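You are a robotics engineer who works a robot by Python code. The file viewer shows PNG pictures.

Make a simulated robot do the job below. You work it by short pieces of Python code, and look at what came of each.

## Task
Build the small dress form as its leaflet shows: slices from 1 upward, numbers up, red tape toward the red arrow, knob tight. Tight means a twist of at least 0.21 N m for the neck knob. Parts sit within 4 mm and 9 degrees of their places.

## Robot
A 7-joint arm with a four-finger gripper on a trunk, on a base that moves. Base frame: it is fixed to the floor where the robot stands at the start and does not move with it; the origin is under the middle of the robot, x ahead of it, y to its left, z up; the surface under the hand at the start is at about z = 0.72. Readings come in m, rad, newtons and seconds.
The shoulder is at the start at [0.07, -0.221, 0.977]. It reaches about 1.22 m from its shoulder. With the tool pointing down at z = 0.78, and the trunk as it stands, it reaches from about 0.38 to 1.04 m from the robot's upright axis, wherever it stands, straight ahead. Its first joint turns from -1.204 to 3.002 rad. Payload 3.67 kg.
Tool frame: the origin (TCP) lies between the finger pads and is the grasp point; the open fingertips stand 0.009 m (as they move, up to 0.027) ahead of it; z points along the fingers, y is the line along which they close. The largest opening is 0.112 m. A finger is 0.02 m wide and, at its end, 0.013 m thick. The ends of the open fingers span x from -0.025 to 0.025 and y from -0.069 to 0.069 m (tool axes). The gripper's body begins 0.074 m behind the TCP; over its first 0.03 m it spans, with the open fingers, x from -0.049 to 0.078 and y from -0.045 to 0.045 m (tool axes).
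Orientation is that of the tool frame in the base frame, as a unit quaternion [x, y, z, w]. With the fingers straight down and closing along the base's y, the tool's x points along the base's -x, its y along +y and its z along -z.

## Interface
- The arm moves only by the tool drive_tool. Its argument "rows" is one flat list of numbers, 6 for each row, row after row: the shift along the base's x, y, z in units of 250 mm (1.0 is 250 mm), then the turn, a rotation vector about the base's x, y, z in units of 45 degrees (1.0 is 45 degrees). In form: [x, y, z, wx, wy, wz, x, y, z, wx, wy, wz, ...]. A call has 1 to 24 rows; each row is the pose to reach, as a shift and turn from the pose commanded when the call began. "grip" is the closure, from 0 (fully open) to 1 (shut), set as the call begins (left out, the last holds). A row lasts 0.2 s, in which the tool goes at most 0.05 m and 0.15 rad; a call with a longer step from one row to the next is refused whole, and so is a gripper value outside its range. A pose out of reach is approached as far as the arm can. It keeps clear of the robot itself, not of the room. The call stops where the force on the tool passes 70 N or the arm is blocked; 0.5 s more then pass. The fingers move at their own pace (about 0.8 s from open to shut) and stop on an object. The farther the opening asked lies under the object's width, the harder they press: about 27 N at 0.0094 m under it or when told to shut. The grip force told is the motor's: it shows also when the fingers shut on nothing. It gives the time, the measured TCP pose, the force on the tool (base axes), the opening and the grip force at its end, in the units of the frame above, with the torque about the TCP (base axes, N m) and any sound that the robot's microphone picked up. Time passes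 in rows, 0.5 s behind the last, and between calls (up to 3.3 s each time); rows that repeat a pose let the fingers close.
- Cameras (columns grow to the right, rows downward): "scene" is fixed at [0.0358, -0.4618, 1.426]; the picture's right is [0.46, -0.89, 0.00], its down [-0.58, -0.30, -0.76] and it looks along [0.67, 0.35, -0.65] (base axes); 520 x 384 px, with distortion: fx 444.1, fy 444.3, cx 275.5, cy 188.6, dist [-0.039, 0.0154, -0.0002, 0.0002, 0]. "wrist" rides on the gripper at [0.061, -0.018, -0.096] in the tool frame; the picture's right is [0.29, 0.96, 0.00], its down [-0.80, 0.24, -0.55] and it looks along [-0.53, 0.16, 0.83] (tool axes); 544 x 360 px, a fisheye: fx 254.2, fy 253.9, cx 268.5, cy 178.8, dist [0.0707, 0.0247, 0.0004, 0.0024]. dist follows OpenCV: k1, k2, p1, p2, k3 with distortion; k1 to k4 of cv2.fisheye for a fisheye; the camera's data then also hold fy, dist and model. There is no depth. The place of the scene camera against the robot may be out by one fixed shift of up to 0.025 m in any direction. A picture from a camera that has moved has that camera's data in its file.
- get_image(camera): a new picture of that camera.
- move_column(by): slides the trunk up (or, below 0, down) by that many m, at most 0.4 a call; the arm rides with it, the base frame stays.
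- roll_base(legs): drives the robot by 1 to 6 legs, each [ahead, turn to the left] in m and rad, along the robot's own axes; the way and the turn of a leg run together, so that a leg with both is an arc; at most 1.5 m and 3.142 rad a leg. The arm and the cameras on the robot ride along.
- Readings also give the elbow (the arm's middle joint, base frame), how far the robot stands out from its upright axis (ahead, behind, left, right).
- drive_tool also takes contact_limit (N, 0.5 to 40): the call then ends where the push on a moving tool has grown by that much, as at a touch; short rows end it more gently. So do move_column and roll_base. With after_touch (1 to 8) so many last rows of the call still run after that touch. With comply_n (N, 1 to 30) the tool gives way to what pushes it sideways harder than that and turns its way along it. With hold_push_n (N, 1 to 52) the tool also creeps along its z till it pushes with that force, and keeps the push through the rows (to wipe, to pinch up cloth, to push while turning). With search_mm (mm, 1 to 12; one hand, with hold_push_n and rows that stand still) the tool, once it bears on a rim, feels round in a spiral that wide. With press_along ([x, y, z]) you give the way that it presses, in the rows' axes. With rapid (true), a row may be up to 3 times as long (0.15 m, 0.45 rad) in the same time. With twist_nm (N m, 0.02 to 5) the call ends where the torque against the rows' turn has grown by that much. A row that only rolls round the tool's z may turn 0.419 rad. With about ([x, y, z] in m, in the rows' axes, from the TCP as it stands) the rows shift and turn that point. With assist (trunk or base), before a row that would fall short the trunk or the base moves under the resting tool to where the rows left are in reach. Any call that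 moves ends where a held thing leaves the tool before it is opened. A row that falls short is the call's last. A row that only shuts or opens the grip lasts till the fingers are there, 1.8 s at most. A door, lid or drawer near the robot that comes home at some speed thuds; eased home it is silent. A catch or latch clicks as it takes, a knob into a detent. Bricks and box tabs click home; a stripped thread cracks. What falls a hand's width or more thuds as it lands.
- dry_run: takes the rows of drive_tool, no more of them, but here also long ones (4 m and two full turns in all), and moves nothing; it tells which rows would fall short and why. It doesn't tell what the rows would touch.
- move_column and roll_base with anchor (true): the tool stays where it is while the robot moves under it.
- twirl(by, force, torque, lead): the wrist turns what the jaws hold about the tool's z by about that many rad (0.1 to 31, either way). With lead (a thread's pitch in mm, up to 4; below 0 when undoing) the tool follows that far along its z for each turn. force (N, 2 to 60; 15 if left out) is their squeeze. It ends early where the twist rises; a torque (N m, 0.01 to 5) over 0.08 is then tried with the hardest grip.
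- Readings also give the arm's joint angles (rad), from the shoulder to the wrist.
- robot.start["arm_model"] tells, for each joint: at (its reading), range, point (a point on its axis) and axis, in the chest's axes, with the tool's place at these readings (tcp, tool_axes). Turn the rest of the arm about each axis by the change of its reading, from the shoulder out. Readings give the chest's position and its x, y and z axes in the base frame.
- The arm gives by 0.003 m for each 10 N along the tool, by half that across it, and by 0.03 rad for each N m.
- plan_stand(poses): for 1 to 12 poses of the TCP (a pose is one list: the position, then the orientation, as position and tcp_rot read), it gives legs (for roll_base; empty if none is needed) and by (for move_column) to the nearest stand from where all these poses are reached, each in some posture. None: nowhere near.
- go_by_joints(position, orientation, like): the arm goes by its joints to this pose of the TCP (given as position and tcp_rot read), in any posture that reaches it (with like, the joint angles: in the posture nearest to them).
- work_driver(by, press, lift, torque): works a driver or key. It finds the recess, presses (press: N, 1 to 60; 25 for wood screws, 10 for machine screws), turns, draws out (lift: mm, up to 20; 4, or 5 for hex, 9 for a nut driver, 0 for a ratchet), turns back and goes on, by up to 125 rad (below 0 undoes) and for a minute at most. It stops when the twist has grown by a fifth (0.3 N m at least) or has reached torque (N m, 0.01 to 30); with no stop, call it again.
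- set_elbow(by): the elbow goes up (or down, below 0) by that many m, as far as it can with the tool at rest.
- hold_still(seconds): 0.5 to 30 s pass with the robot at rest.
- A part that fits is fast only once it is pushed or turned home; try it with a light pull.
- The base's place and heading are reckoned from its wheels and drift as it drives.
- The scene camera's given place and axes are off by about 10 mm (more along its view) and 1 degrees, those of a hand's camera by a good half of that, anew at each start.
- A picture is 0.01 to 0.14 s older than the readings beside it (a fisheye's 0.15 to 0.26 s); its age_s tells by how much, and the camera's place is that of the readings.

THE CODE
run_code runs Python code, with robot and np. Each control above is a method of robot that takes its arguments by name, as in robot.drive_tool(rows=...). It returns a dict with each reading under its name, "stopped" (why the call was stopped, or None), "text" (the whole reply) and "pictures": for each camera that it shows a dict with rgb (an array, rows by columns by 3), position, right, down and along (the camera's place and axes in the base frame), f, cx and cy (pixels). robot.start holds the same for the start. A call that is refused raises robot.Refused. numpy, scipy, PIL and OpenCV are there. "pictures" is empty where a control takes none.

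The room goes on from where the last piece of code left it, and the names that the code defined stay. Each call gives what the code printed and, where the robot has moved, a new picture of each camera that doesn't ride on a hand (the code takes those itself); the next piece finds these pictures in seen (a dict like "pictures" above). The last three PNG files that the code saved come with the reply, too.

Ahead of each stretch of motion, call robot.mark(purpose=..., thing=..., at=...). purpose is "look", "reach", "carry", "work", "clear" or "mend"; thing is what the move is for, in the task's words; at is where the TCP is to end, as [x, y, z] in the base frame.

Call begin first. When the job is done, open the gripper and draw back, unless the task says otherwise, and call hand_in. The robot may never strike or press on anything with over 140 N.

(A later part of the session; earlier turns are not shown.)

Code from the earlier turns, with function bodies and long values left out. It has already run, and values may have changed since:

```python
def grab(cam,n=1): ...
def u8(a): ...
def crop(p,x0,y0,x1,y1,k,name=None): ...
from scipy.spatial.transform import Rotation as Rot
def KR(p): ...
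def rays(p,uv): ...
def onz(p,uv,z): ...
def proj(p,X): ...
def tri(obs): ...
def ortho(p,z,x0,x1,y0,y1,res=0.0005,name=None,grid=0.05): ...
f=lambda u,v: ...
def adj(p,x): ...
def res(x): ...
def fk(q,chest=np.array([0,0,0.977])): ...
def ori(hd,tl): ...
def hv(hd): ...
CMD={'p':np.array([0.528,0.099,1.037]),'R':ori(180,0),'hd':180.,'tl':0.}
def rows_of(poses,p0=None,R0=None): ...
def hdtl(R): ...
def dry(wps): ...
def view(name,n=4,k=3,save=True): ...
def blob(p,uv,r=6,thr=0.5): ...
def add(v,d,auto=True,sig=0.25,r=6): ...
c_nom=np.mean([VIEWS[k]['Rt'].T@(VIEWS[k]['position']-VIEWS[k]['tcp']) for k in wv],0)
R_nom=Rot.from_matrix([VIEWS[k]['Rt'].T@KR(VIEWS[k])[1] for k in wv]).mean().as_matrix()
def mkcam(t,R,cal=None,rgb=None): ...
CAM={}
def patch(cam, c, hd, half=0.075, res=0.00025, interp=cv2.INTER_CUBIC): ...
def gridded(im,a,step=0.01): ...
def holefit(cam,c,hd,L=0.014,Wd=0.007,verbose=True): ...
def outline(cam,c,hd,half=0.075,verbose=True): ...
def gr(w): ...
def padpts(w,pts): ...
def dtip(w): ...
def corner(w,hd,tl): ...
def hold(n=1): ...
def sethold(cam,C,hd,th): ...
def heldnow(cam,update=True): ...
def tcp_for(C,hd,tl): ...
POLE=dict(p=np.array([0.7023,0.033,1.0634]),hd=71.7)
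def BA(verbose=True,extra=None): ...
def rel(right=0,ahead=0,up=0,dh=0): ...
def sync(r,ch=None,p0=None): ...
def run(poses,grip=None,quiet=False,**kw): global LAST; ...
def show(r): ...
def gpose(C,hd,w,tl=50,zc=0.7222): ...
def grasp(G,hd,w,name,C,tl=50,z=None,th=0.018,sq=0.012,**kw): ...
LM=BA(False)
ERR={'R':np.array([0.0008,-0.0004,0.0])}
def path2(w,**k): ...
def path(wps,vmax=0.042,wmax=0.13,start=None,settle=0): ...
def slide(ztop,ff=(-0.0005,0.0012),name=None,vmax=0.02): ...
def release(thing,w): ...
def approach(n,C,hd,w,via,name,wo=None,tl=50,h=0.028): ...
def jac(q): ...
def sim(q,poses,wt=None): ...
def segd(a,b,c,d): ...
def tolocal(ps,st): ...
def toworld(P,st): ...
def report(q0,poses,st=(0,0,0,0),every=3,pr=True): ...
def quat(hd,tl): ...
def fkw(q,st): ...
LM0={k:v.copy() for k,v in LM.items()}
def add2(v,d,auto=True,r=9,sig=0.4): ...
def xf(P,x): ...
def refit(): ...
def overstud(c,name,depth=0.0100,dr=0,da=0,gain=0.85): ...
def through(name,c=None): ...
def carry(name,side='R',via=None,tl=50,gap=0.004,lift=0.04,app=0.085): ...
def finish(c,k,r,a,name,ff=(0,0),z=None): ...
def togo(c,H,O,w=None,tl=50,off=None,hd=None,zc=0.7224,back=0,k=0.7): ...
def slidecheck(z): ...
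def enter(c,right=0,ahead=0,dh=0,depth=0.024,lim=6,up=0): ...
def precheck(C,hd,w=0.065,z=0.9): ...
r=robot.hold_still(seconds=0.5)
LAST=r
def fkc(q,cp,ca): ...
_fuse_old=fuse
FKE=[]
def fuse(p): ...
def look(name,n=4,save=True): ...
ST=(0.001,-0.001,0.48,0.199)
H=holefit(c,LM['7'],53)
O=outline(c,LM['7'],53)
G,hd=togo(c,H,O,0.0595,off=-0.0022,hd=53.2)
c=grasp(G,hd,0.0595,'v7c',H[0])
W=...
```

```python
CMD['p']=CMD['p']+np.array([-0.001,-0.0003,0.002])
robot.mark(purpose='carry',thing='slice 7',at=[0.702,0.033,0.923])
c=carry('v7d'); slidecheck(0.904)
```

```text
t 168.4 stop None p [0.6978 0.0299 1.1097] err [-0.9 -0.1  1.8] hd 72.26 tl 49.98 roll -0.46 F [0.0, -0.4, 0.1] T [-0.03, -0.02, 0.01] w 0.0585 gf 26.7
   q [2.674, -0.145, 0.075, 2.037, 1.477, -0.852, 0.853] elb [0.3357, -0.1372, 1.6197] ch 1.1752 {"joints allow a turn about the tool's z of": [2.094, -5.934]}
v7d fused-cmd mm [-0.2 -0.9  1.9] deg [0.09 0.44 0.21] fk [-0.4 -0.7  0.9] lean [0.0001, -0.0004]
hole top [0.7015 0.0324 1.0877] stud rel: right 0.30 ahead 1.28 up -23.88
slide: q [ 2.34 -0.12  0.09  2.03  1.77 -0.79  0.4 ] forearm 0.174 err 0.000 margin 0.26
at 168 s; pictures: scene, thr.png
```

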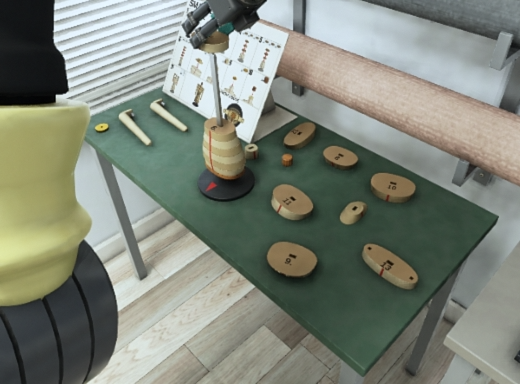

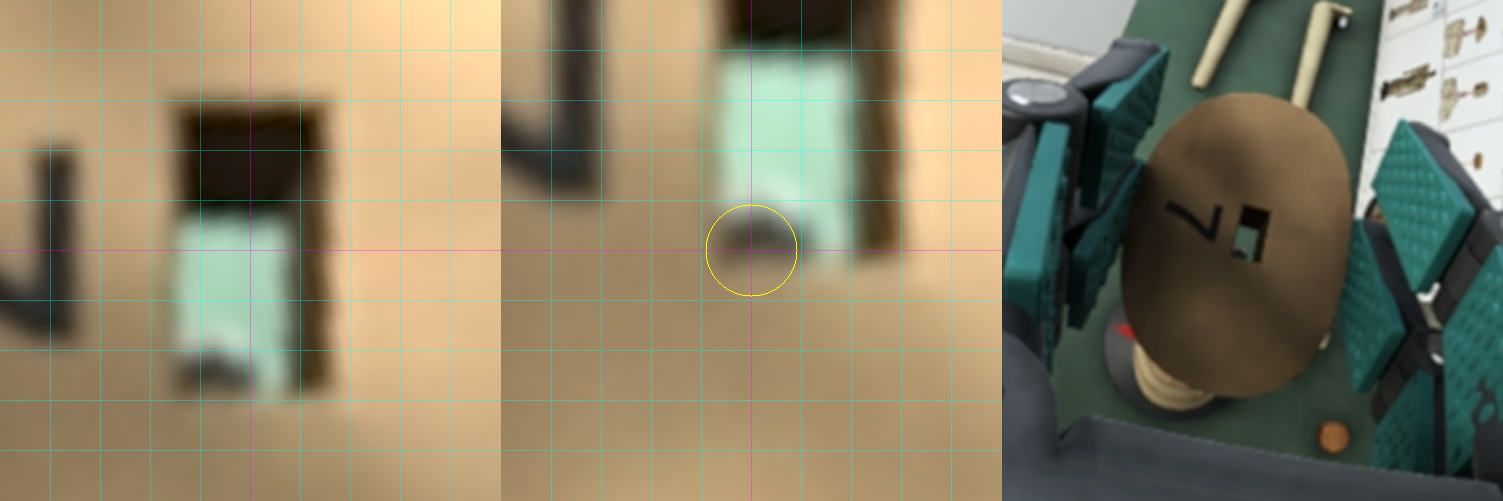

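```python
POLE['p']=POLE['p']+1e-3*(0.1*hv(-18)-0.7*hv(72))
c=overstud(c,'v7e',gain=0,dr=0.3,da=0.0)
```

```text
t 170.0 stop None p [0.6985 0.0306 1.0933] err [-0.5  0.7  1.3] hd 72.26 tl 49.98 roll -0.46 F [-0.4, -0.1, -0.2] T [0.02, 0.04, -0.01] w 0.0585 gf 26.5
   q [2.648, -0.136, 0.082, 2.04, 1.497, -0.836, 0.815] elb [0.3484, -0.1438, 1.612] ch 1.1752 {"joints allow a turn about the tool's z of": [2.094, -5.934]}
v7e fused-cmd mm [0.2 0.5 1.7] deg [0.1  0.39 0.22] fk [-0.5  0.6  0. ] lean [0.0002, -0.0003]
hole top [0.7022 0.0337 1.0717] stud rel: right 0.10 ahead -0.91 up -7.85
at 170 s; pictures: scene, thr.png
```

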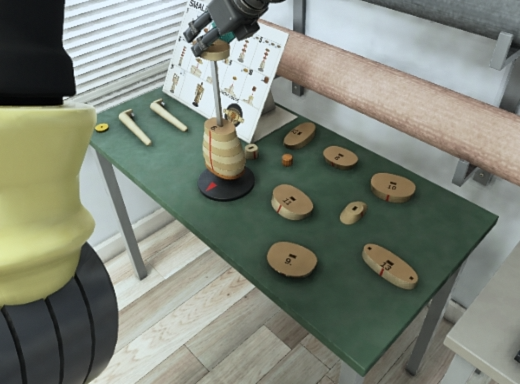

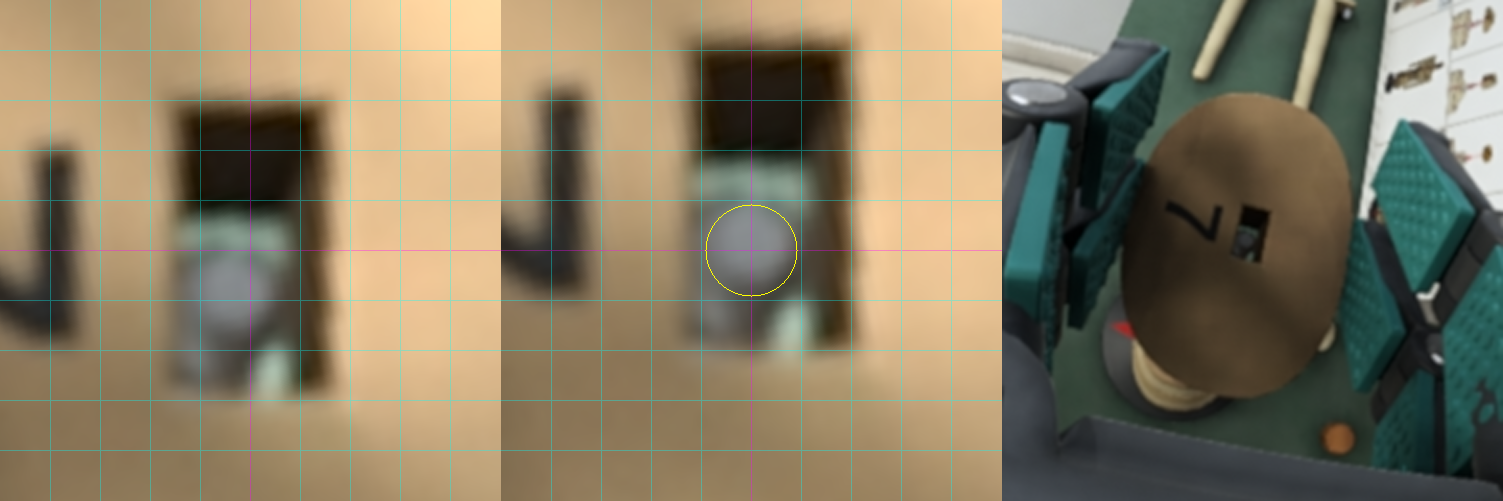

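```python
POLE['p']=POLE['p']+1e-3*(0.4*hv(72)); CMD['p']=CMD['p']+[0,0,0.0015]
c=finish(c,7,0.0,0.0,'v7f',ff=(0,0.0005))
ok=precheck(LM['8'],71.5,z=0.94)
```

```text
t 172.2 stop None p [0.6995 0.0308 1.0792] err [ 0.5  0.9 -0.5] hd 72.33 tl 50.16 roll -0.46 F [-1.6, 1.9, 0.9] T [0.05, 0.09, -0.02] w 0.0585 gf 26.8
   q [2.621, -0.138, 0.08, 2.044, 1.524, -0.834, 0.777] elb [0.3609, -0.1432, 1.6055] ch 1.1753 {"joints allow a turn about the tool's z of": [2.094, -5.934]}
t 174.8 stop None p [0.6995 0.0304 0.9251] err [ 0.5  0.2 -1.2] hd 72.52 tl 50.23 roll -0.47 F [-0.8, 0.9, 0.7] T [0.03, -0.01, -0.02] w 0.0585 gf 26.6
   q [2.344, -0.084, 0.115, 2.023, 1.735, -0.752, 0.419] elb [0.469, -0.168, 1.5099] ch 1.1753 {"joints allow a turn about the tool's z of": [2.618, -1.92]}
v7f fused-cmd mm [ 1.  -0.4 -1. ] deg [0.21 0.38 0.31] fk [ 0.4 -0.1  1.2] lean [0.0001, -0.0002]
top at [0.703  0.0331 0.9032] wanted 0.904
sim q end [ 2.38 -0.15  0.08  2.03  1.75 -0.81  0.46] forearm 0.174 err 0.000 margin 0.23
every row is in reach
at 175 s; pictures: scene, v7f.png, sc.png
```

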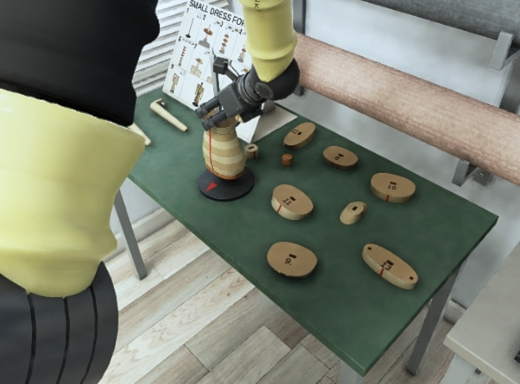

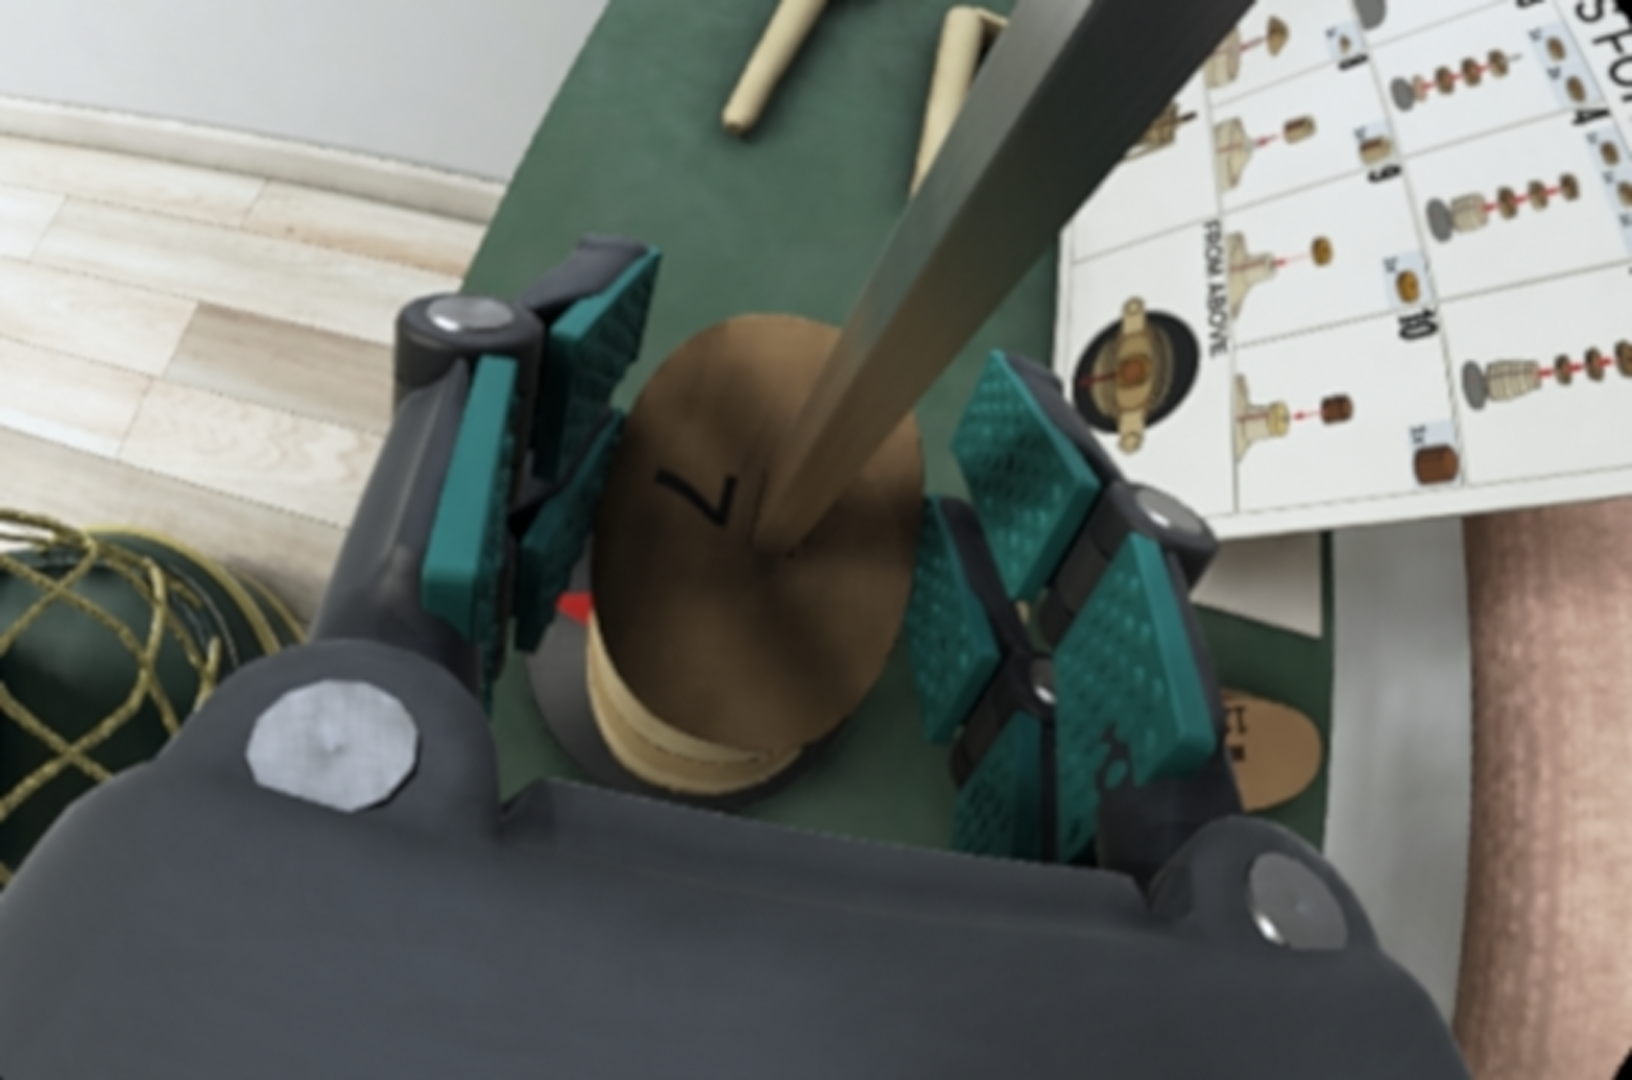

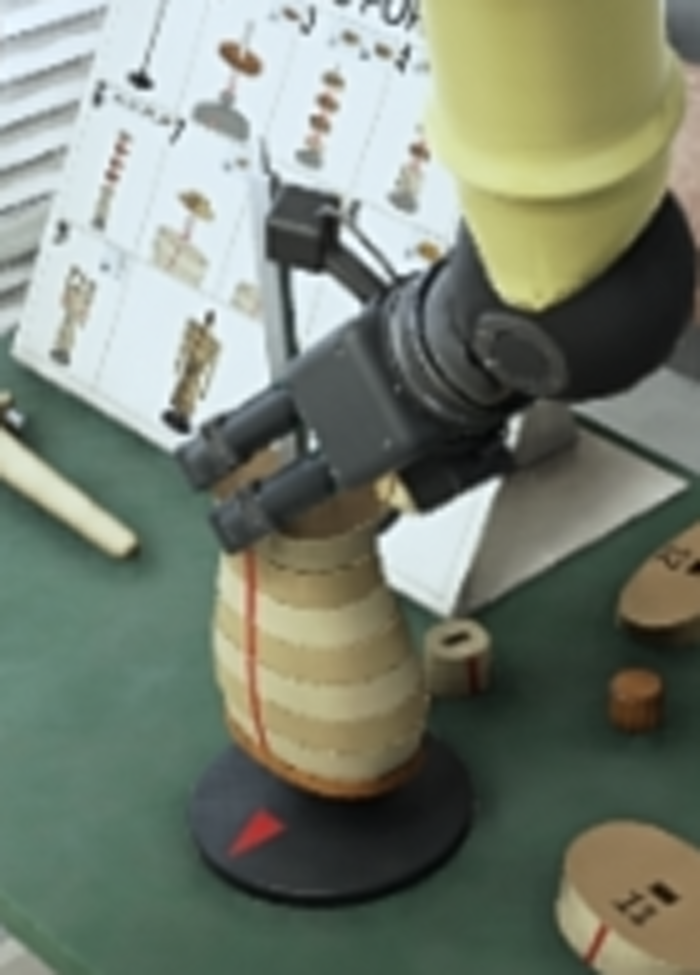

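```python
release('slice 7',0.084)
CMD['R']=Rot.from_rotvec(np.radians([0.14,0.33,0.2])).as_matrix()@CMD['R']; CMD['p']=CMD['p']+[0.0002,0,-0.0005]
c,H,O=approach('slice 8',LM['8']-0.003*hv(-18),71.5,0.067,[rel(0,-65,10)],'v8a')
```

```text
t 178.6 stop None p [ 0.9026 -0.1875  0.784 ] err [-0.4 -1.5 -0.1] hd 71.25 tl 50.35 roll 0.28 F [0.1, 0.6, 0.0] T [0.0, 0.01, -0.02] w 0.0845 gf 0.0
   q [1.909, 0.106, -0.129, 1.356, 1.361, -0.972, 0.689] elb [0.5743, -0.2762, 1.3138] ch 1.1757 {"joints allow a turn about the tool's z of": [2.269, -5.061]}
v8a fused-cmd mm [-0.1 -0.5  0. ] deg [ 0.27 -0.37 -0.23] fk [-0.8  0.   0.6] lean [0.0002, -0.0004]
hole [ 0.9068 -0.1849  0.738 ] hd 74.79 L 14.58 W 7.51 blur 0.68 rms 3.4
outline [ 0.904  -0.1843  0.738 ] hd 75.90 long 93.3 short 68.5
outline centre right of hole by -2.9 mm
at 179 s; pictures: scene, v8a.png, plan.png
```

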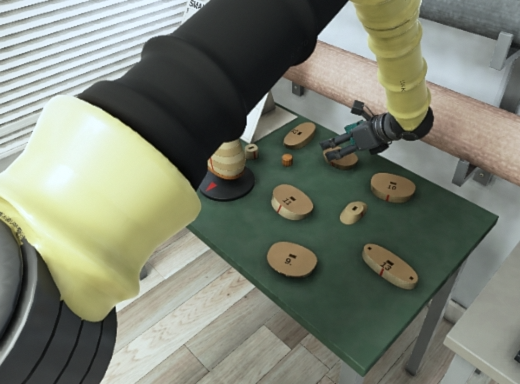

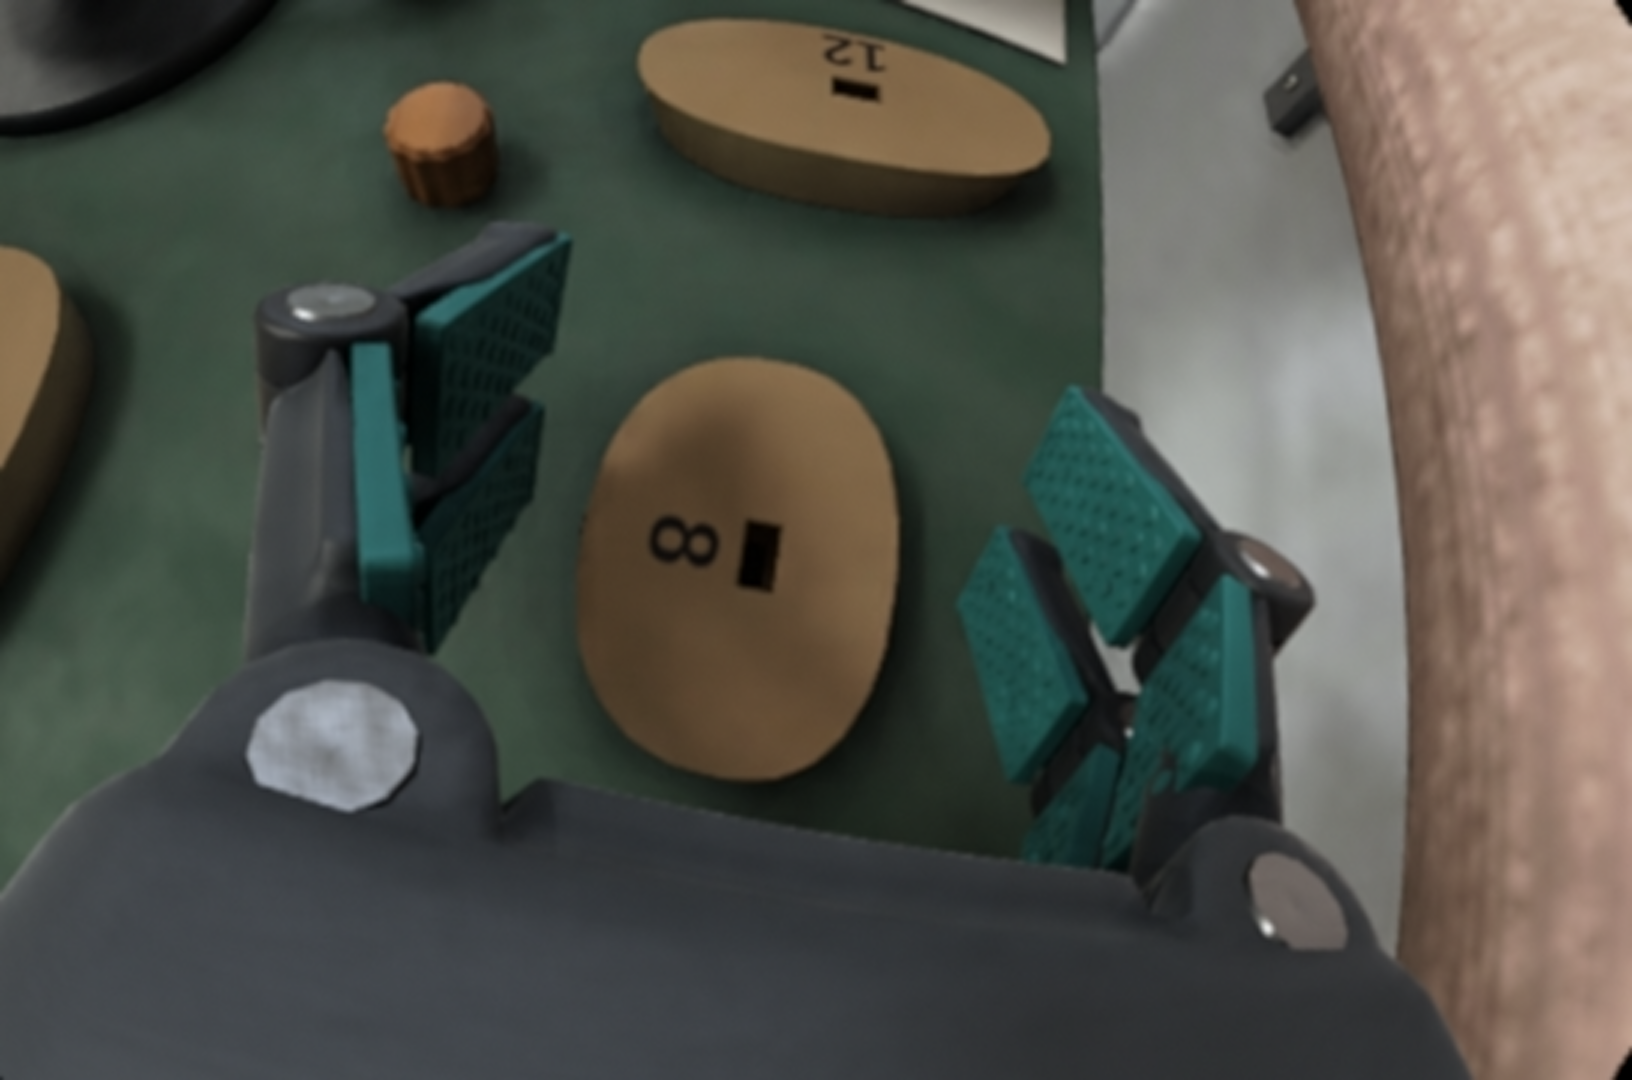

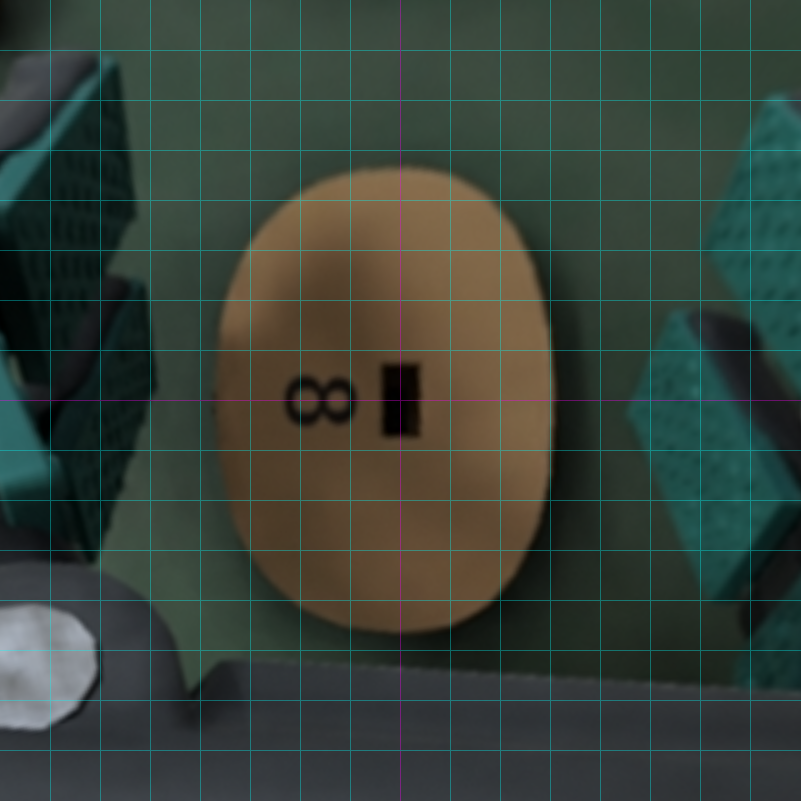

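```python
G,hd=togo(c,H,O,0.0675,off=-0.003,hd=75.3)
c=grasp(G,hd,0.0675,'v8b',H[0])
ERR['R']=np.array([0.0003,0.0002,0.0])
if c is not None:
    robot.mark(purpose='carry',thing='slice 8',at=[0.700,0.033,0.940])
    c=carry('v8c'); slidecheck(0.922)
```

```text
t 180.5 stop None p [ 0.9026 -0.1861  0.7563] err [-1.  -0.9  0.1] hd 75.54 tl 50.15 roll 0.41 F [0.0, -0.9, -0.1] T [-0.01, -0.03, -0.02] w 0.0663 gf 26.0
   q [1.85, 0.098, -0.141, 1.286, 1.323, -1.019, 0.681] elb [0.5797, -0.2721, 1.2841] ch 1.1733 {'mean force': [-0.28, -0.18, 0.22], "joints allow a turn about the tool's z of": [2.269, -4.887]}
v8b fused-cmd mm [-0.4 -0.9  0.1] deg [ 0.01 -0.44  0.17] fk [-1.4 -1.4  1.2] lean [0.0002, -0.0003]
hole [ 0.9068 -0.1848  0.738 ] hd 74.56 L 14.67 W 7.57 blur 0.64 rms 7.8
held {'H': array([-0.0127,  0.0031,  0.0134]), 'ax': array([0.6411, 0.0158, 0.7673]), 'n': array([ 0.7673,  0.0073, -0.6412]), 'th': 0.018, 'dz': np.float64(-0.016312351458465102)}
t 184.6 stop None p [0.6989 0.0315 1.1033] err [ 0.6 -0.5 -0.8] hd 72.13 tl 49.87 roll 0.04 F [-0.2, 0.5, 0.0] T [0.01, -0.03, 0.0] w 0.0663 gf 25.5
   q [2.665, -0.131, 0.091, 2.04, 1.487, -0.824, 0.831] elb [0.3392, -0.1452, 1.617] ch 1.1764 {"joints allow a turn about the tool's z of": [2.094, -5.934]}
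v8c fused-cmd mm [ 1.  -0.3 -0.3] deg [-0.11 -0.04  0.07] fk [ 0.  -2.2 -1.3] lean [0.0002, 0.0]
hole top [0.7029 0.0327 1.0856] stud rel: right -0.87 ahead 0.25 up -21.73
slide: q [ 2.37 -0.11  0.11  2.04  1.74 -0.77  0.43] forearm 0.173 err 0.000 margin 0.28
at 185 s; pictures: scene, v8b.png, thr.png
```

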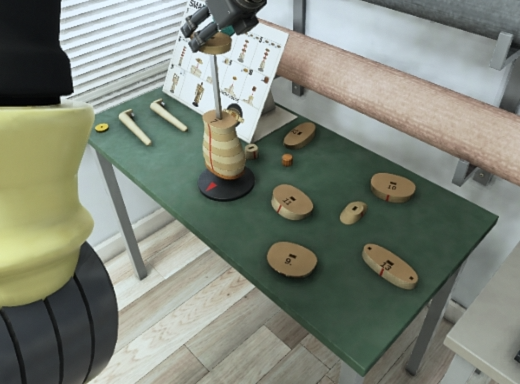

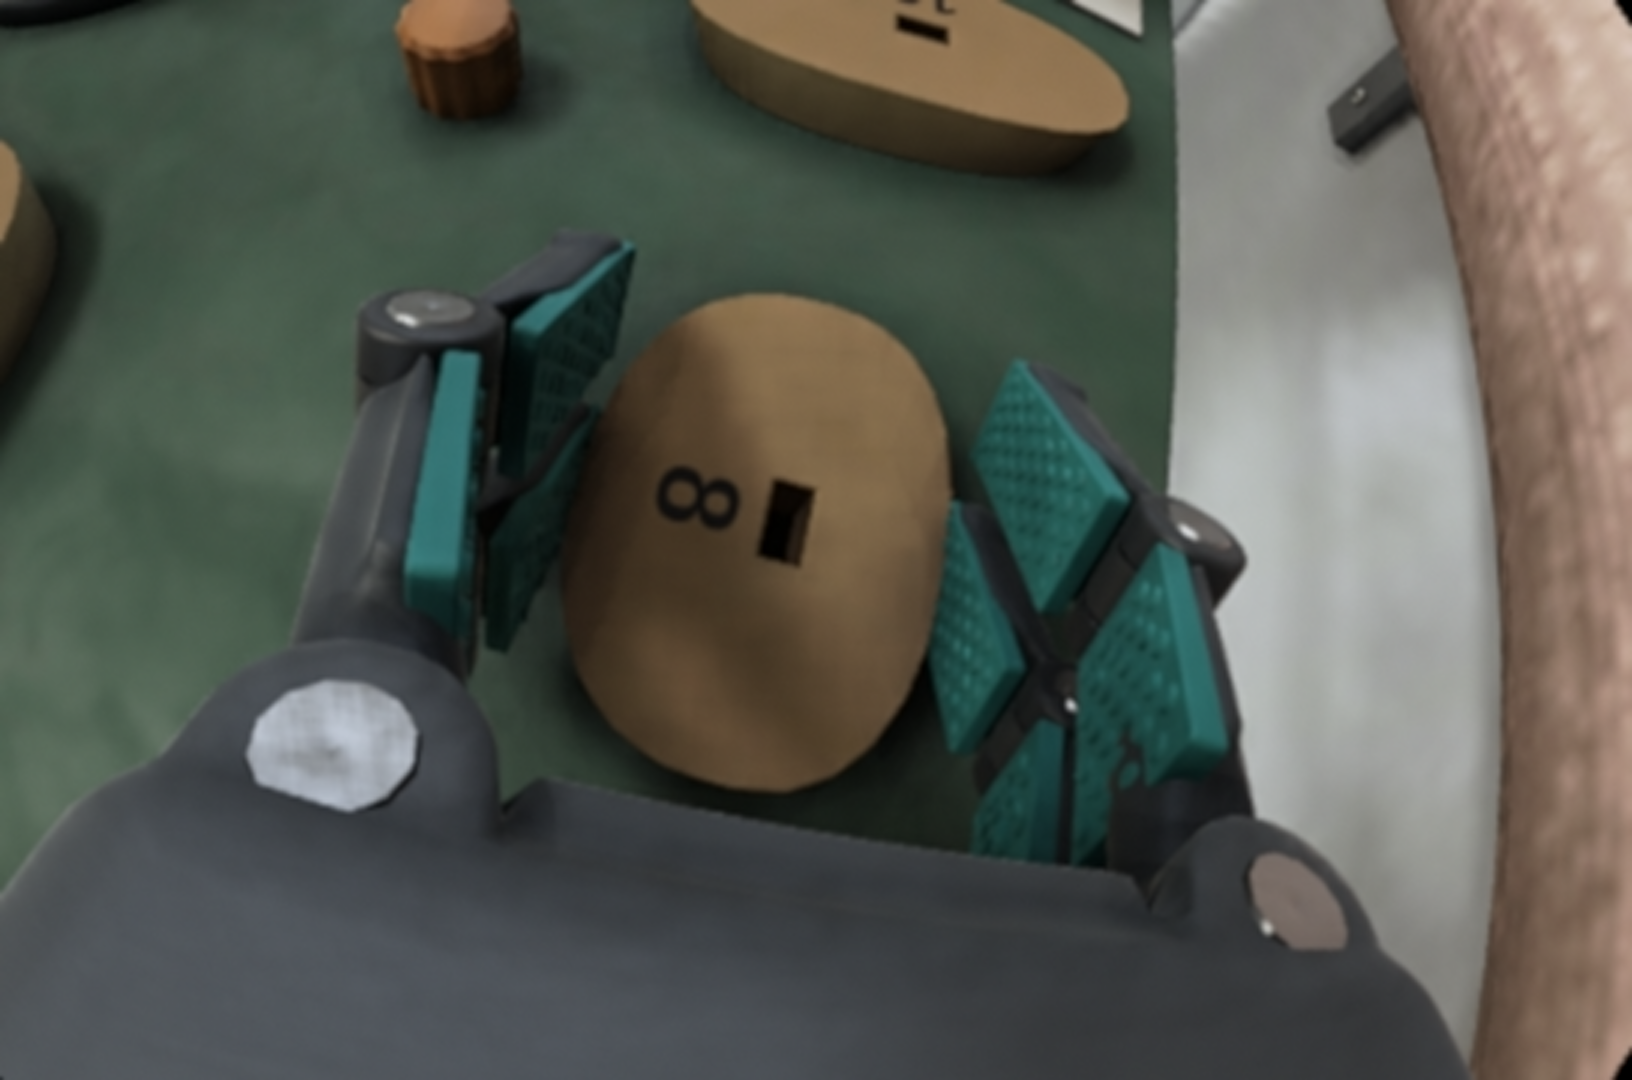

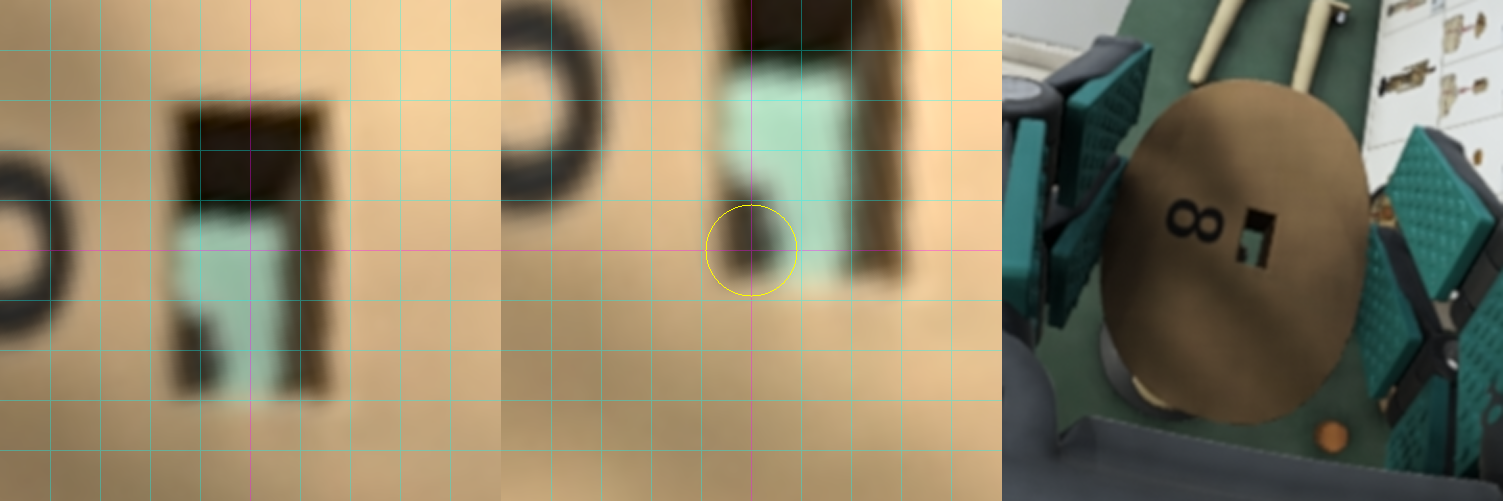

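```python
c=overstud(c,'v8d',gain=0,dr=-1.1,da=0.6)
```

```text
t 186.2 stop None p [0.6975 0.0326 1.0901] err [ 0.1 -0.3 -0.3] hd 72.13 tl 49.87 roll 0.04 F [-1.1, 0.1, 0.6] T [0.05, 0.02, 0.02] w 0.0663 gf 25.8
   q [2.644, -0.124, 0.098, 2.047, 1.508, -0.808, 0.794] elb [0.3505, -0.1503, 1.6131] ch 1.1765 {"joints allow a turn about the tool's z of": [2.094, -6.109]}
v8d fused-cmd mm [ 0.2 -0.3  0.2] deg [-0.15 -0.05  0.07] fk [-0.6 -0.9 -0.3] lean [0.0002, -0.0003]
hole top [0.7011 0.0336 1.0723] stud rel: right 1.06 ahead -0.03 up -8.45
at 186 s; pictures: scene, thr.png
```

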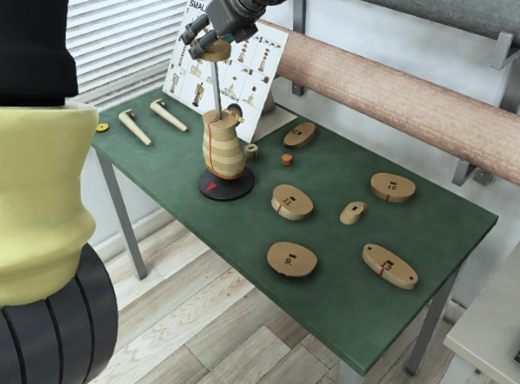

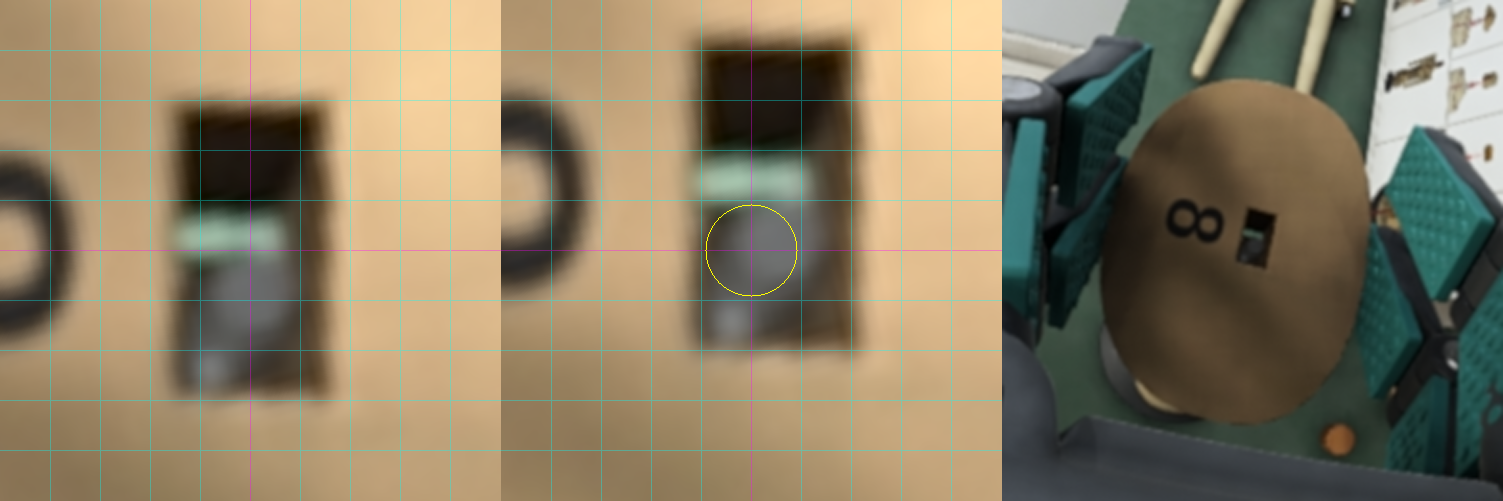

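```python
c=finish(c,8,0.55,0.2,'v8e',ff=(0,0.0005))
ok=precheck(LM['9'],90,z=0.96)
```

```text
t 187.8 stop None p [0.6987 0.0327 1.0762] err [ 0.7 -0.2  0.2] hd 72.28 tl 49.88 roll 0.10 F [-0.1, 0.9, -0.3] T [0.04, -0.01, -0.02] w 0.0663 gf 25.9
   q [2.62, -0.126, 0.098, 2.049, 1.532, -0.803, 0.759] elb [0.3621, -0.151, 1.6067] ch 1.1763 {"joints allow a turn about the tool's z of": [2.094, -6.109]}
t 190.2 stop None p [0.6981 0.0315 0.9393] err [ 0.1 -1.7 -1.2] hd 72.28 tl 49.88 roll 0.10 F [0.3, 0.0, 0.6] T [0.02, 0.02, 0.01] w 0.0663 gf 25.6
   q [2.374, -0.079, 0.129, 2.035, 1.728, -0.733, 0.431] elb [0.4573, -0.1715, 1.5224] ch 1.1763 {"joints allow a turn about the tool's z of": [2.618, -1.92]}
v8e fused-cmd mm [-0.2 -0.8 -0.5] deg [-0.16 -0.03  0.15] fk [ 0.1 -2.4 -0.5] lean [0.0002, -0.0002]
top at [0.7014 0.0334 0.9217] wanted 0.922
sim q end [ 2.42 -0.18  0.05  2.03  1.74 -0.85  0.51] forearm 0.177 err 0.000 margin 0.21
every row is in reach
at 190 s; pictures: scene, v8e.png, sc.png
```

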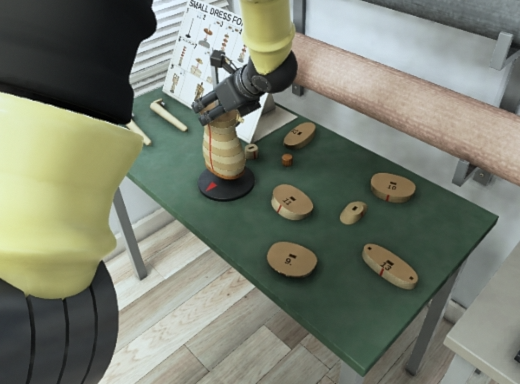

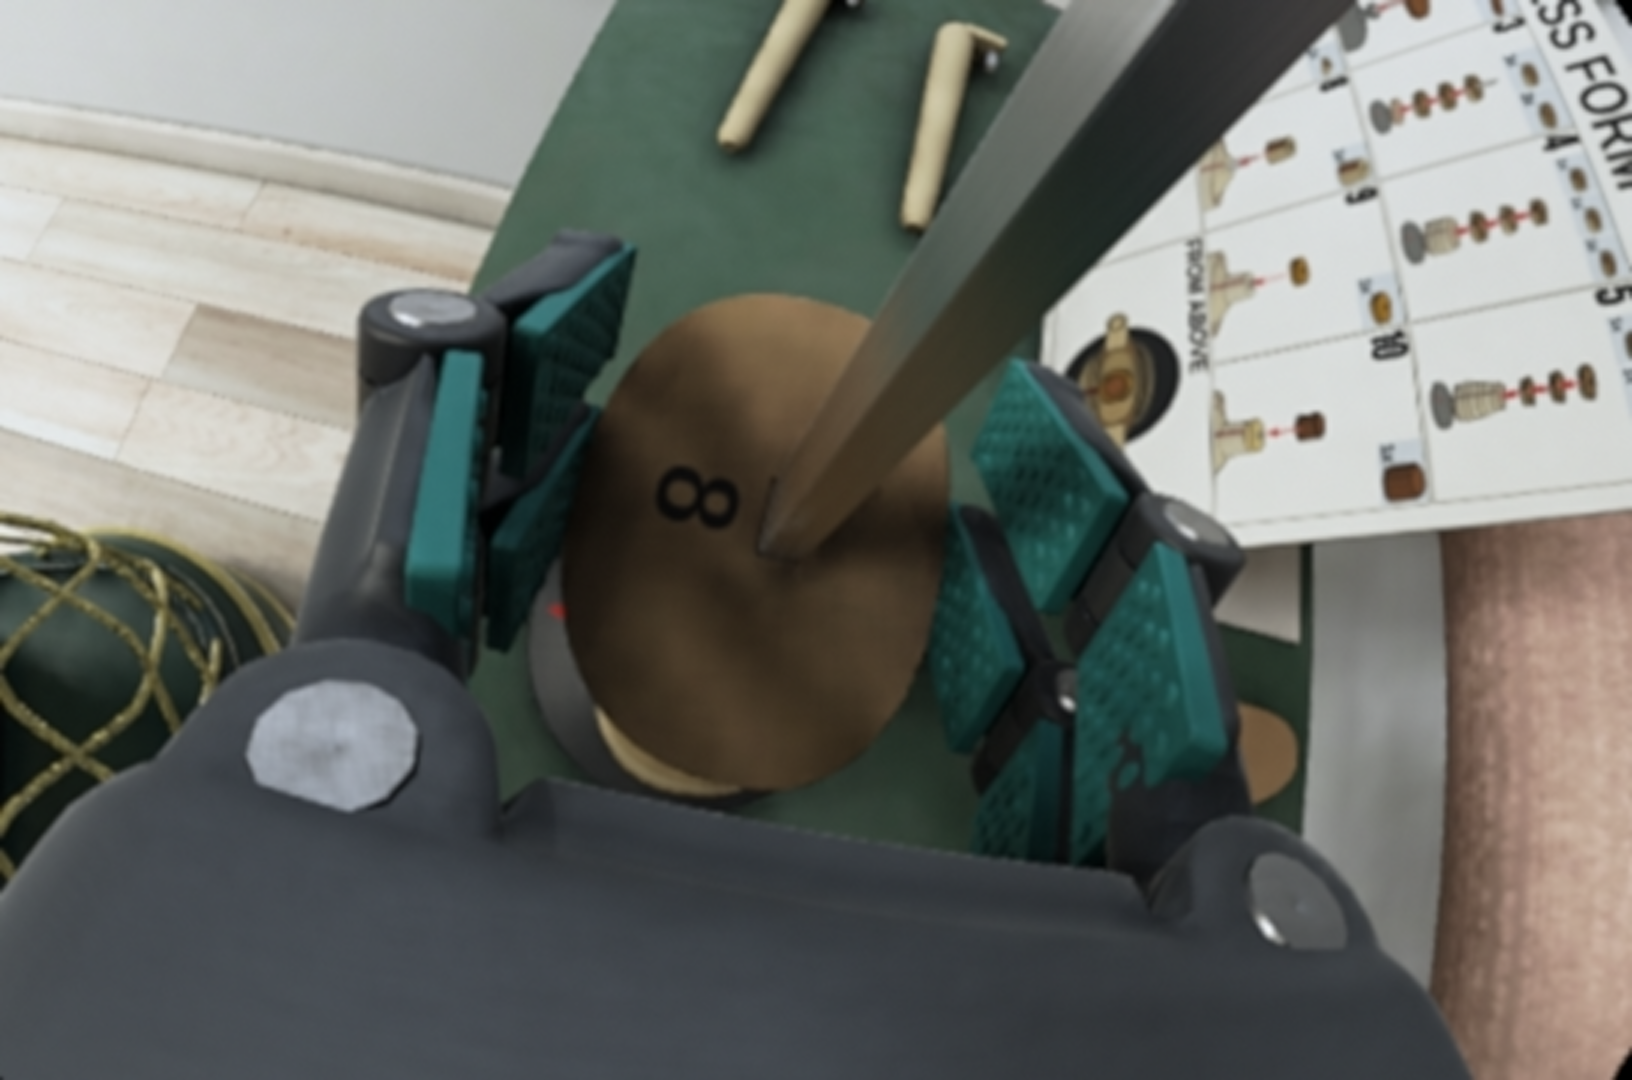

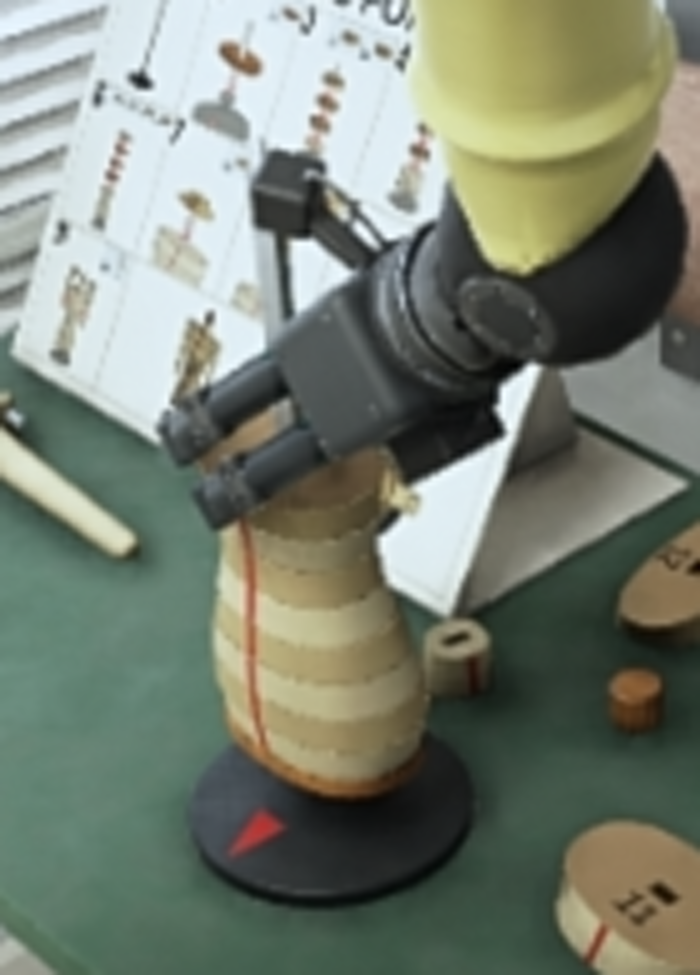

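```python
release('slice 8',0.098)
c,H,O=approach('slice 9',LM['9']-0.007*hv(0),90,0.08,[rel(0,-65,10)],'v9a')
```

```text
t 193.9 stop None p [ 0.5437 -0.2201  0.7813] err [ 0.8 -1.6 -1. ] hd 89.72 tl 50.05 roll 0.41 F [-0.1, -0.6, -0.1] T [0.03, -0.01, 0.03] w 0.0979 gf 0.1
   q [2.112, 0.258, -0.209, 2.107, 1.286, -0.918, -0.045] elb [0.5199, -0.3572, 1.4058] ch 1.1766 {"joints allow a turn about the tool's z of": [2.967, -4.712]}
v9a fused-cmd mm [ 1.3 -1.  -0.7] deg [ 0.11 -0.42 -0.35] fk [ 0.6 -1.1 -0.8] lean [0.0001, -0.0004]
hole [ 0.5491 -0.218   0.738 ] hd 89.65 L 14.40 W 7.42 blur 0.68 rms 4.3
outline [ 0.5419 -0.2182  0.738 ] hd 90.37 long 100.6 short 79.5
outline centre right of hole by -7.2 mm
at 194 s; pictures: scene, v9a.png, plan.png
```

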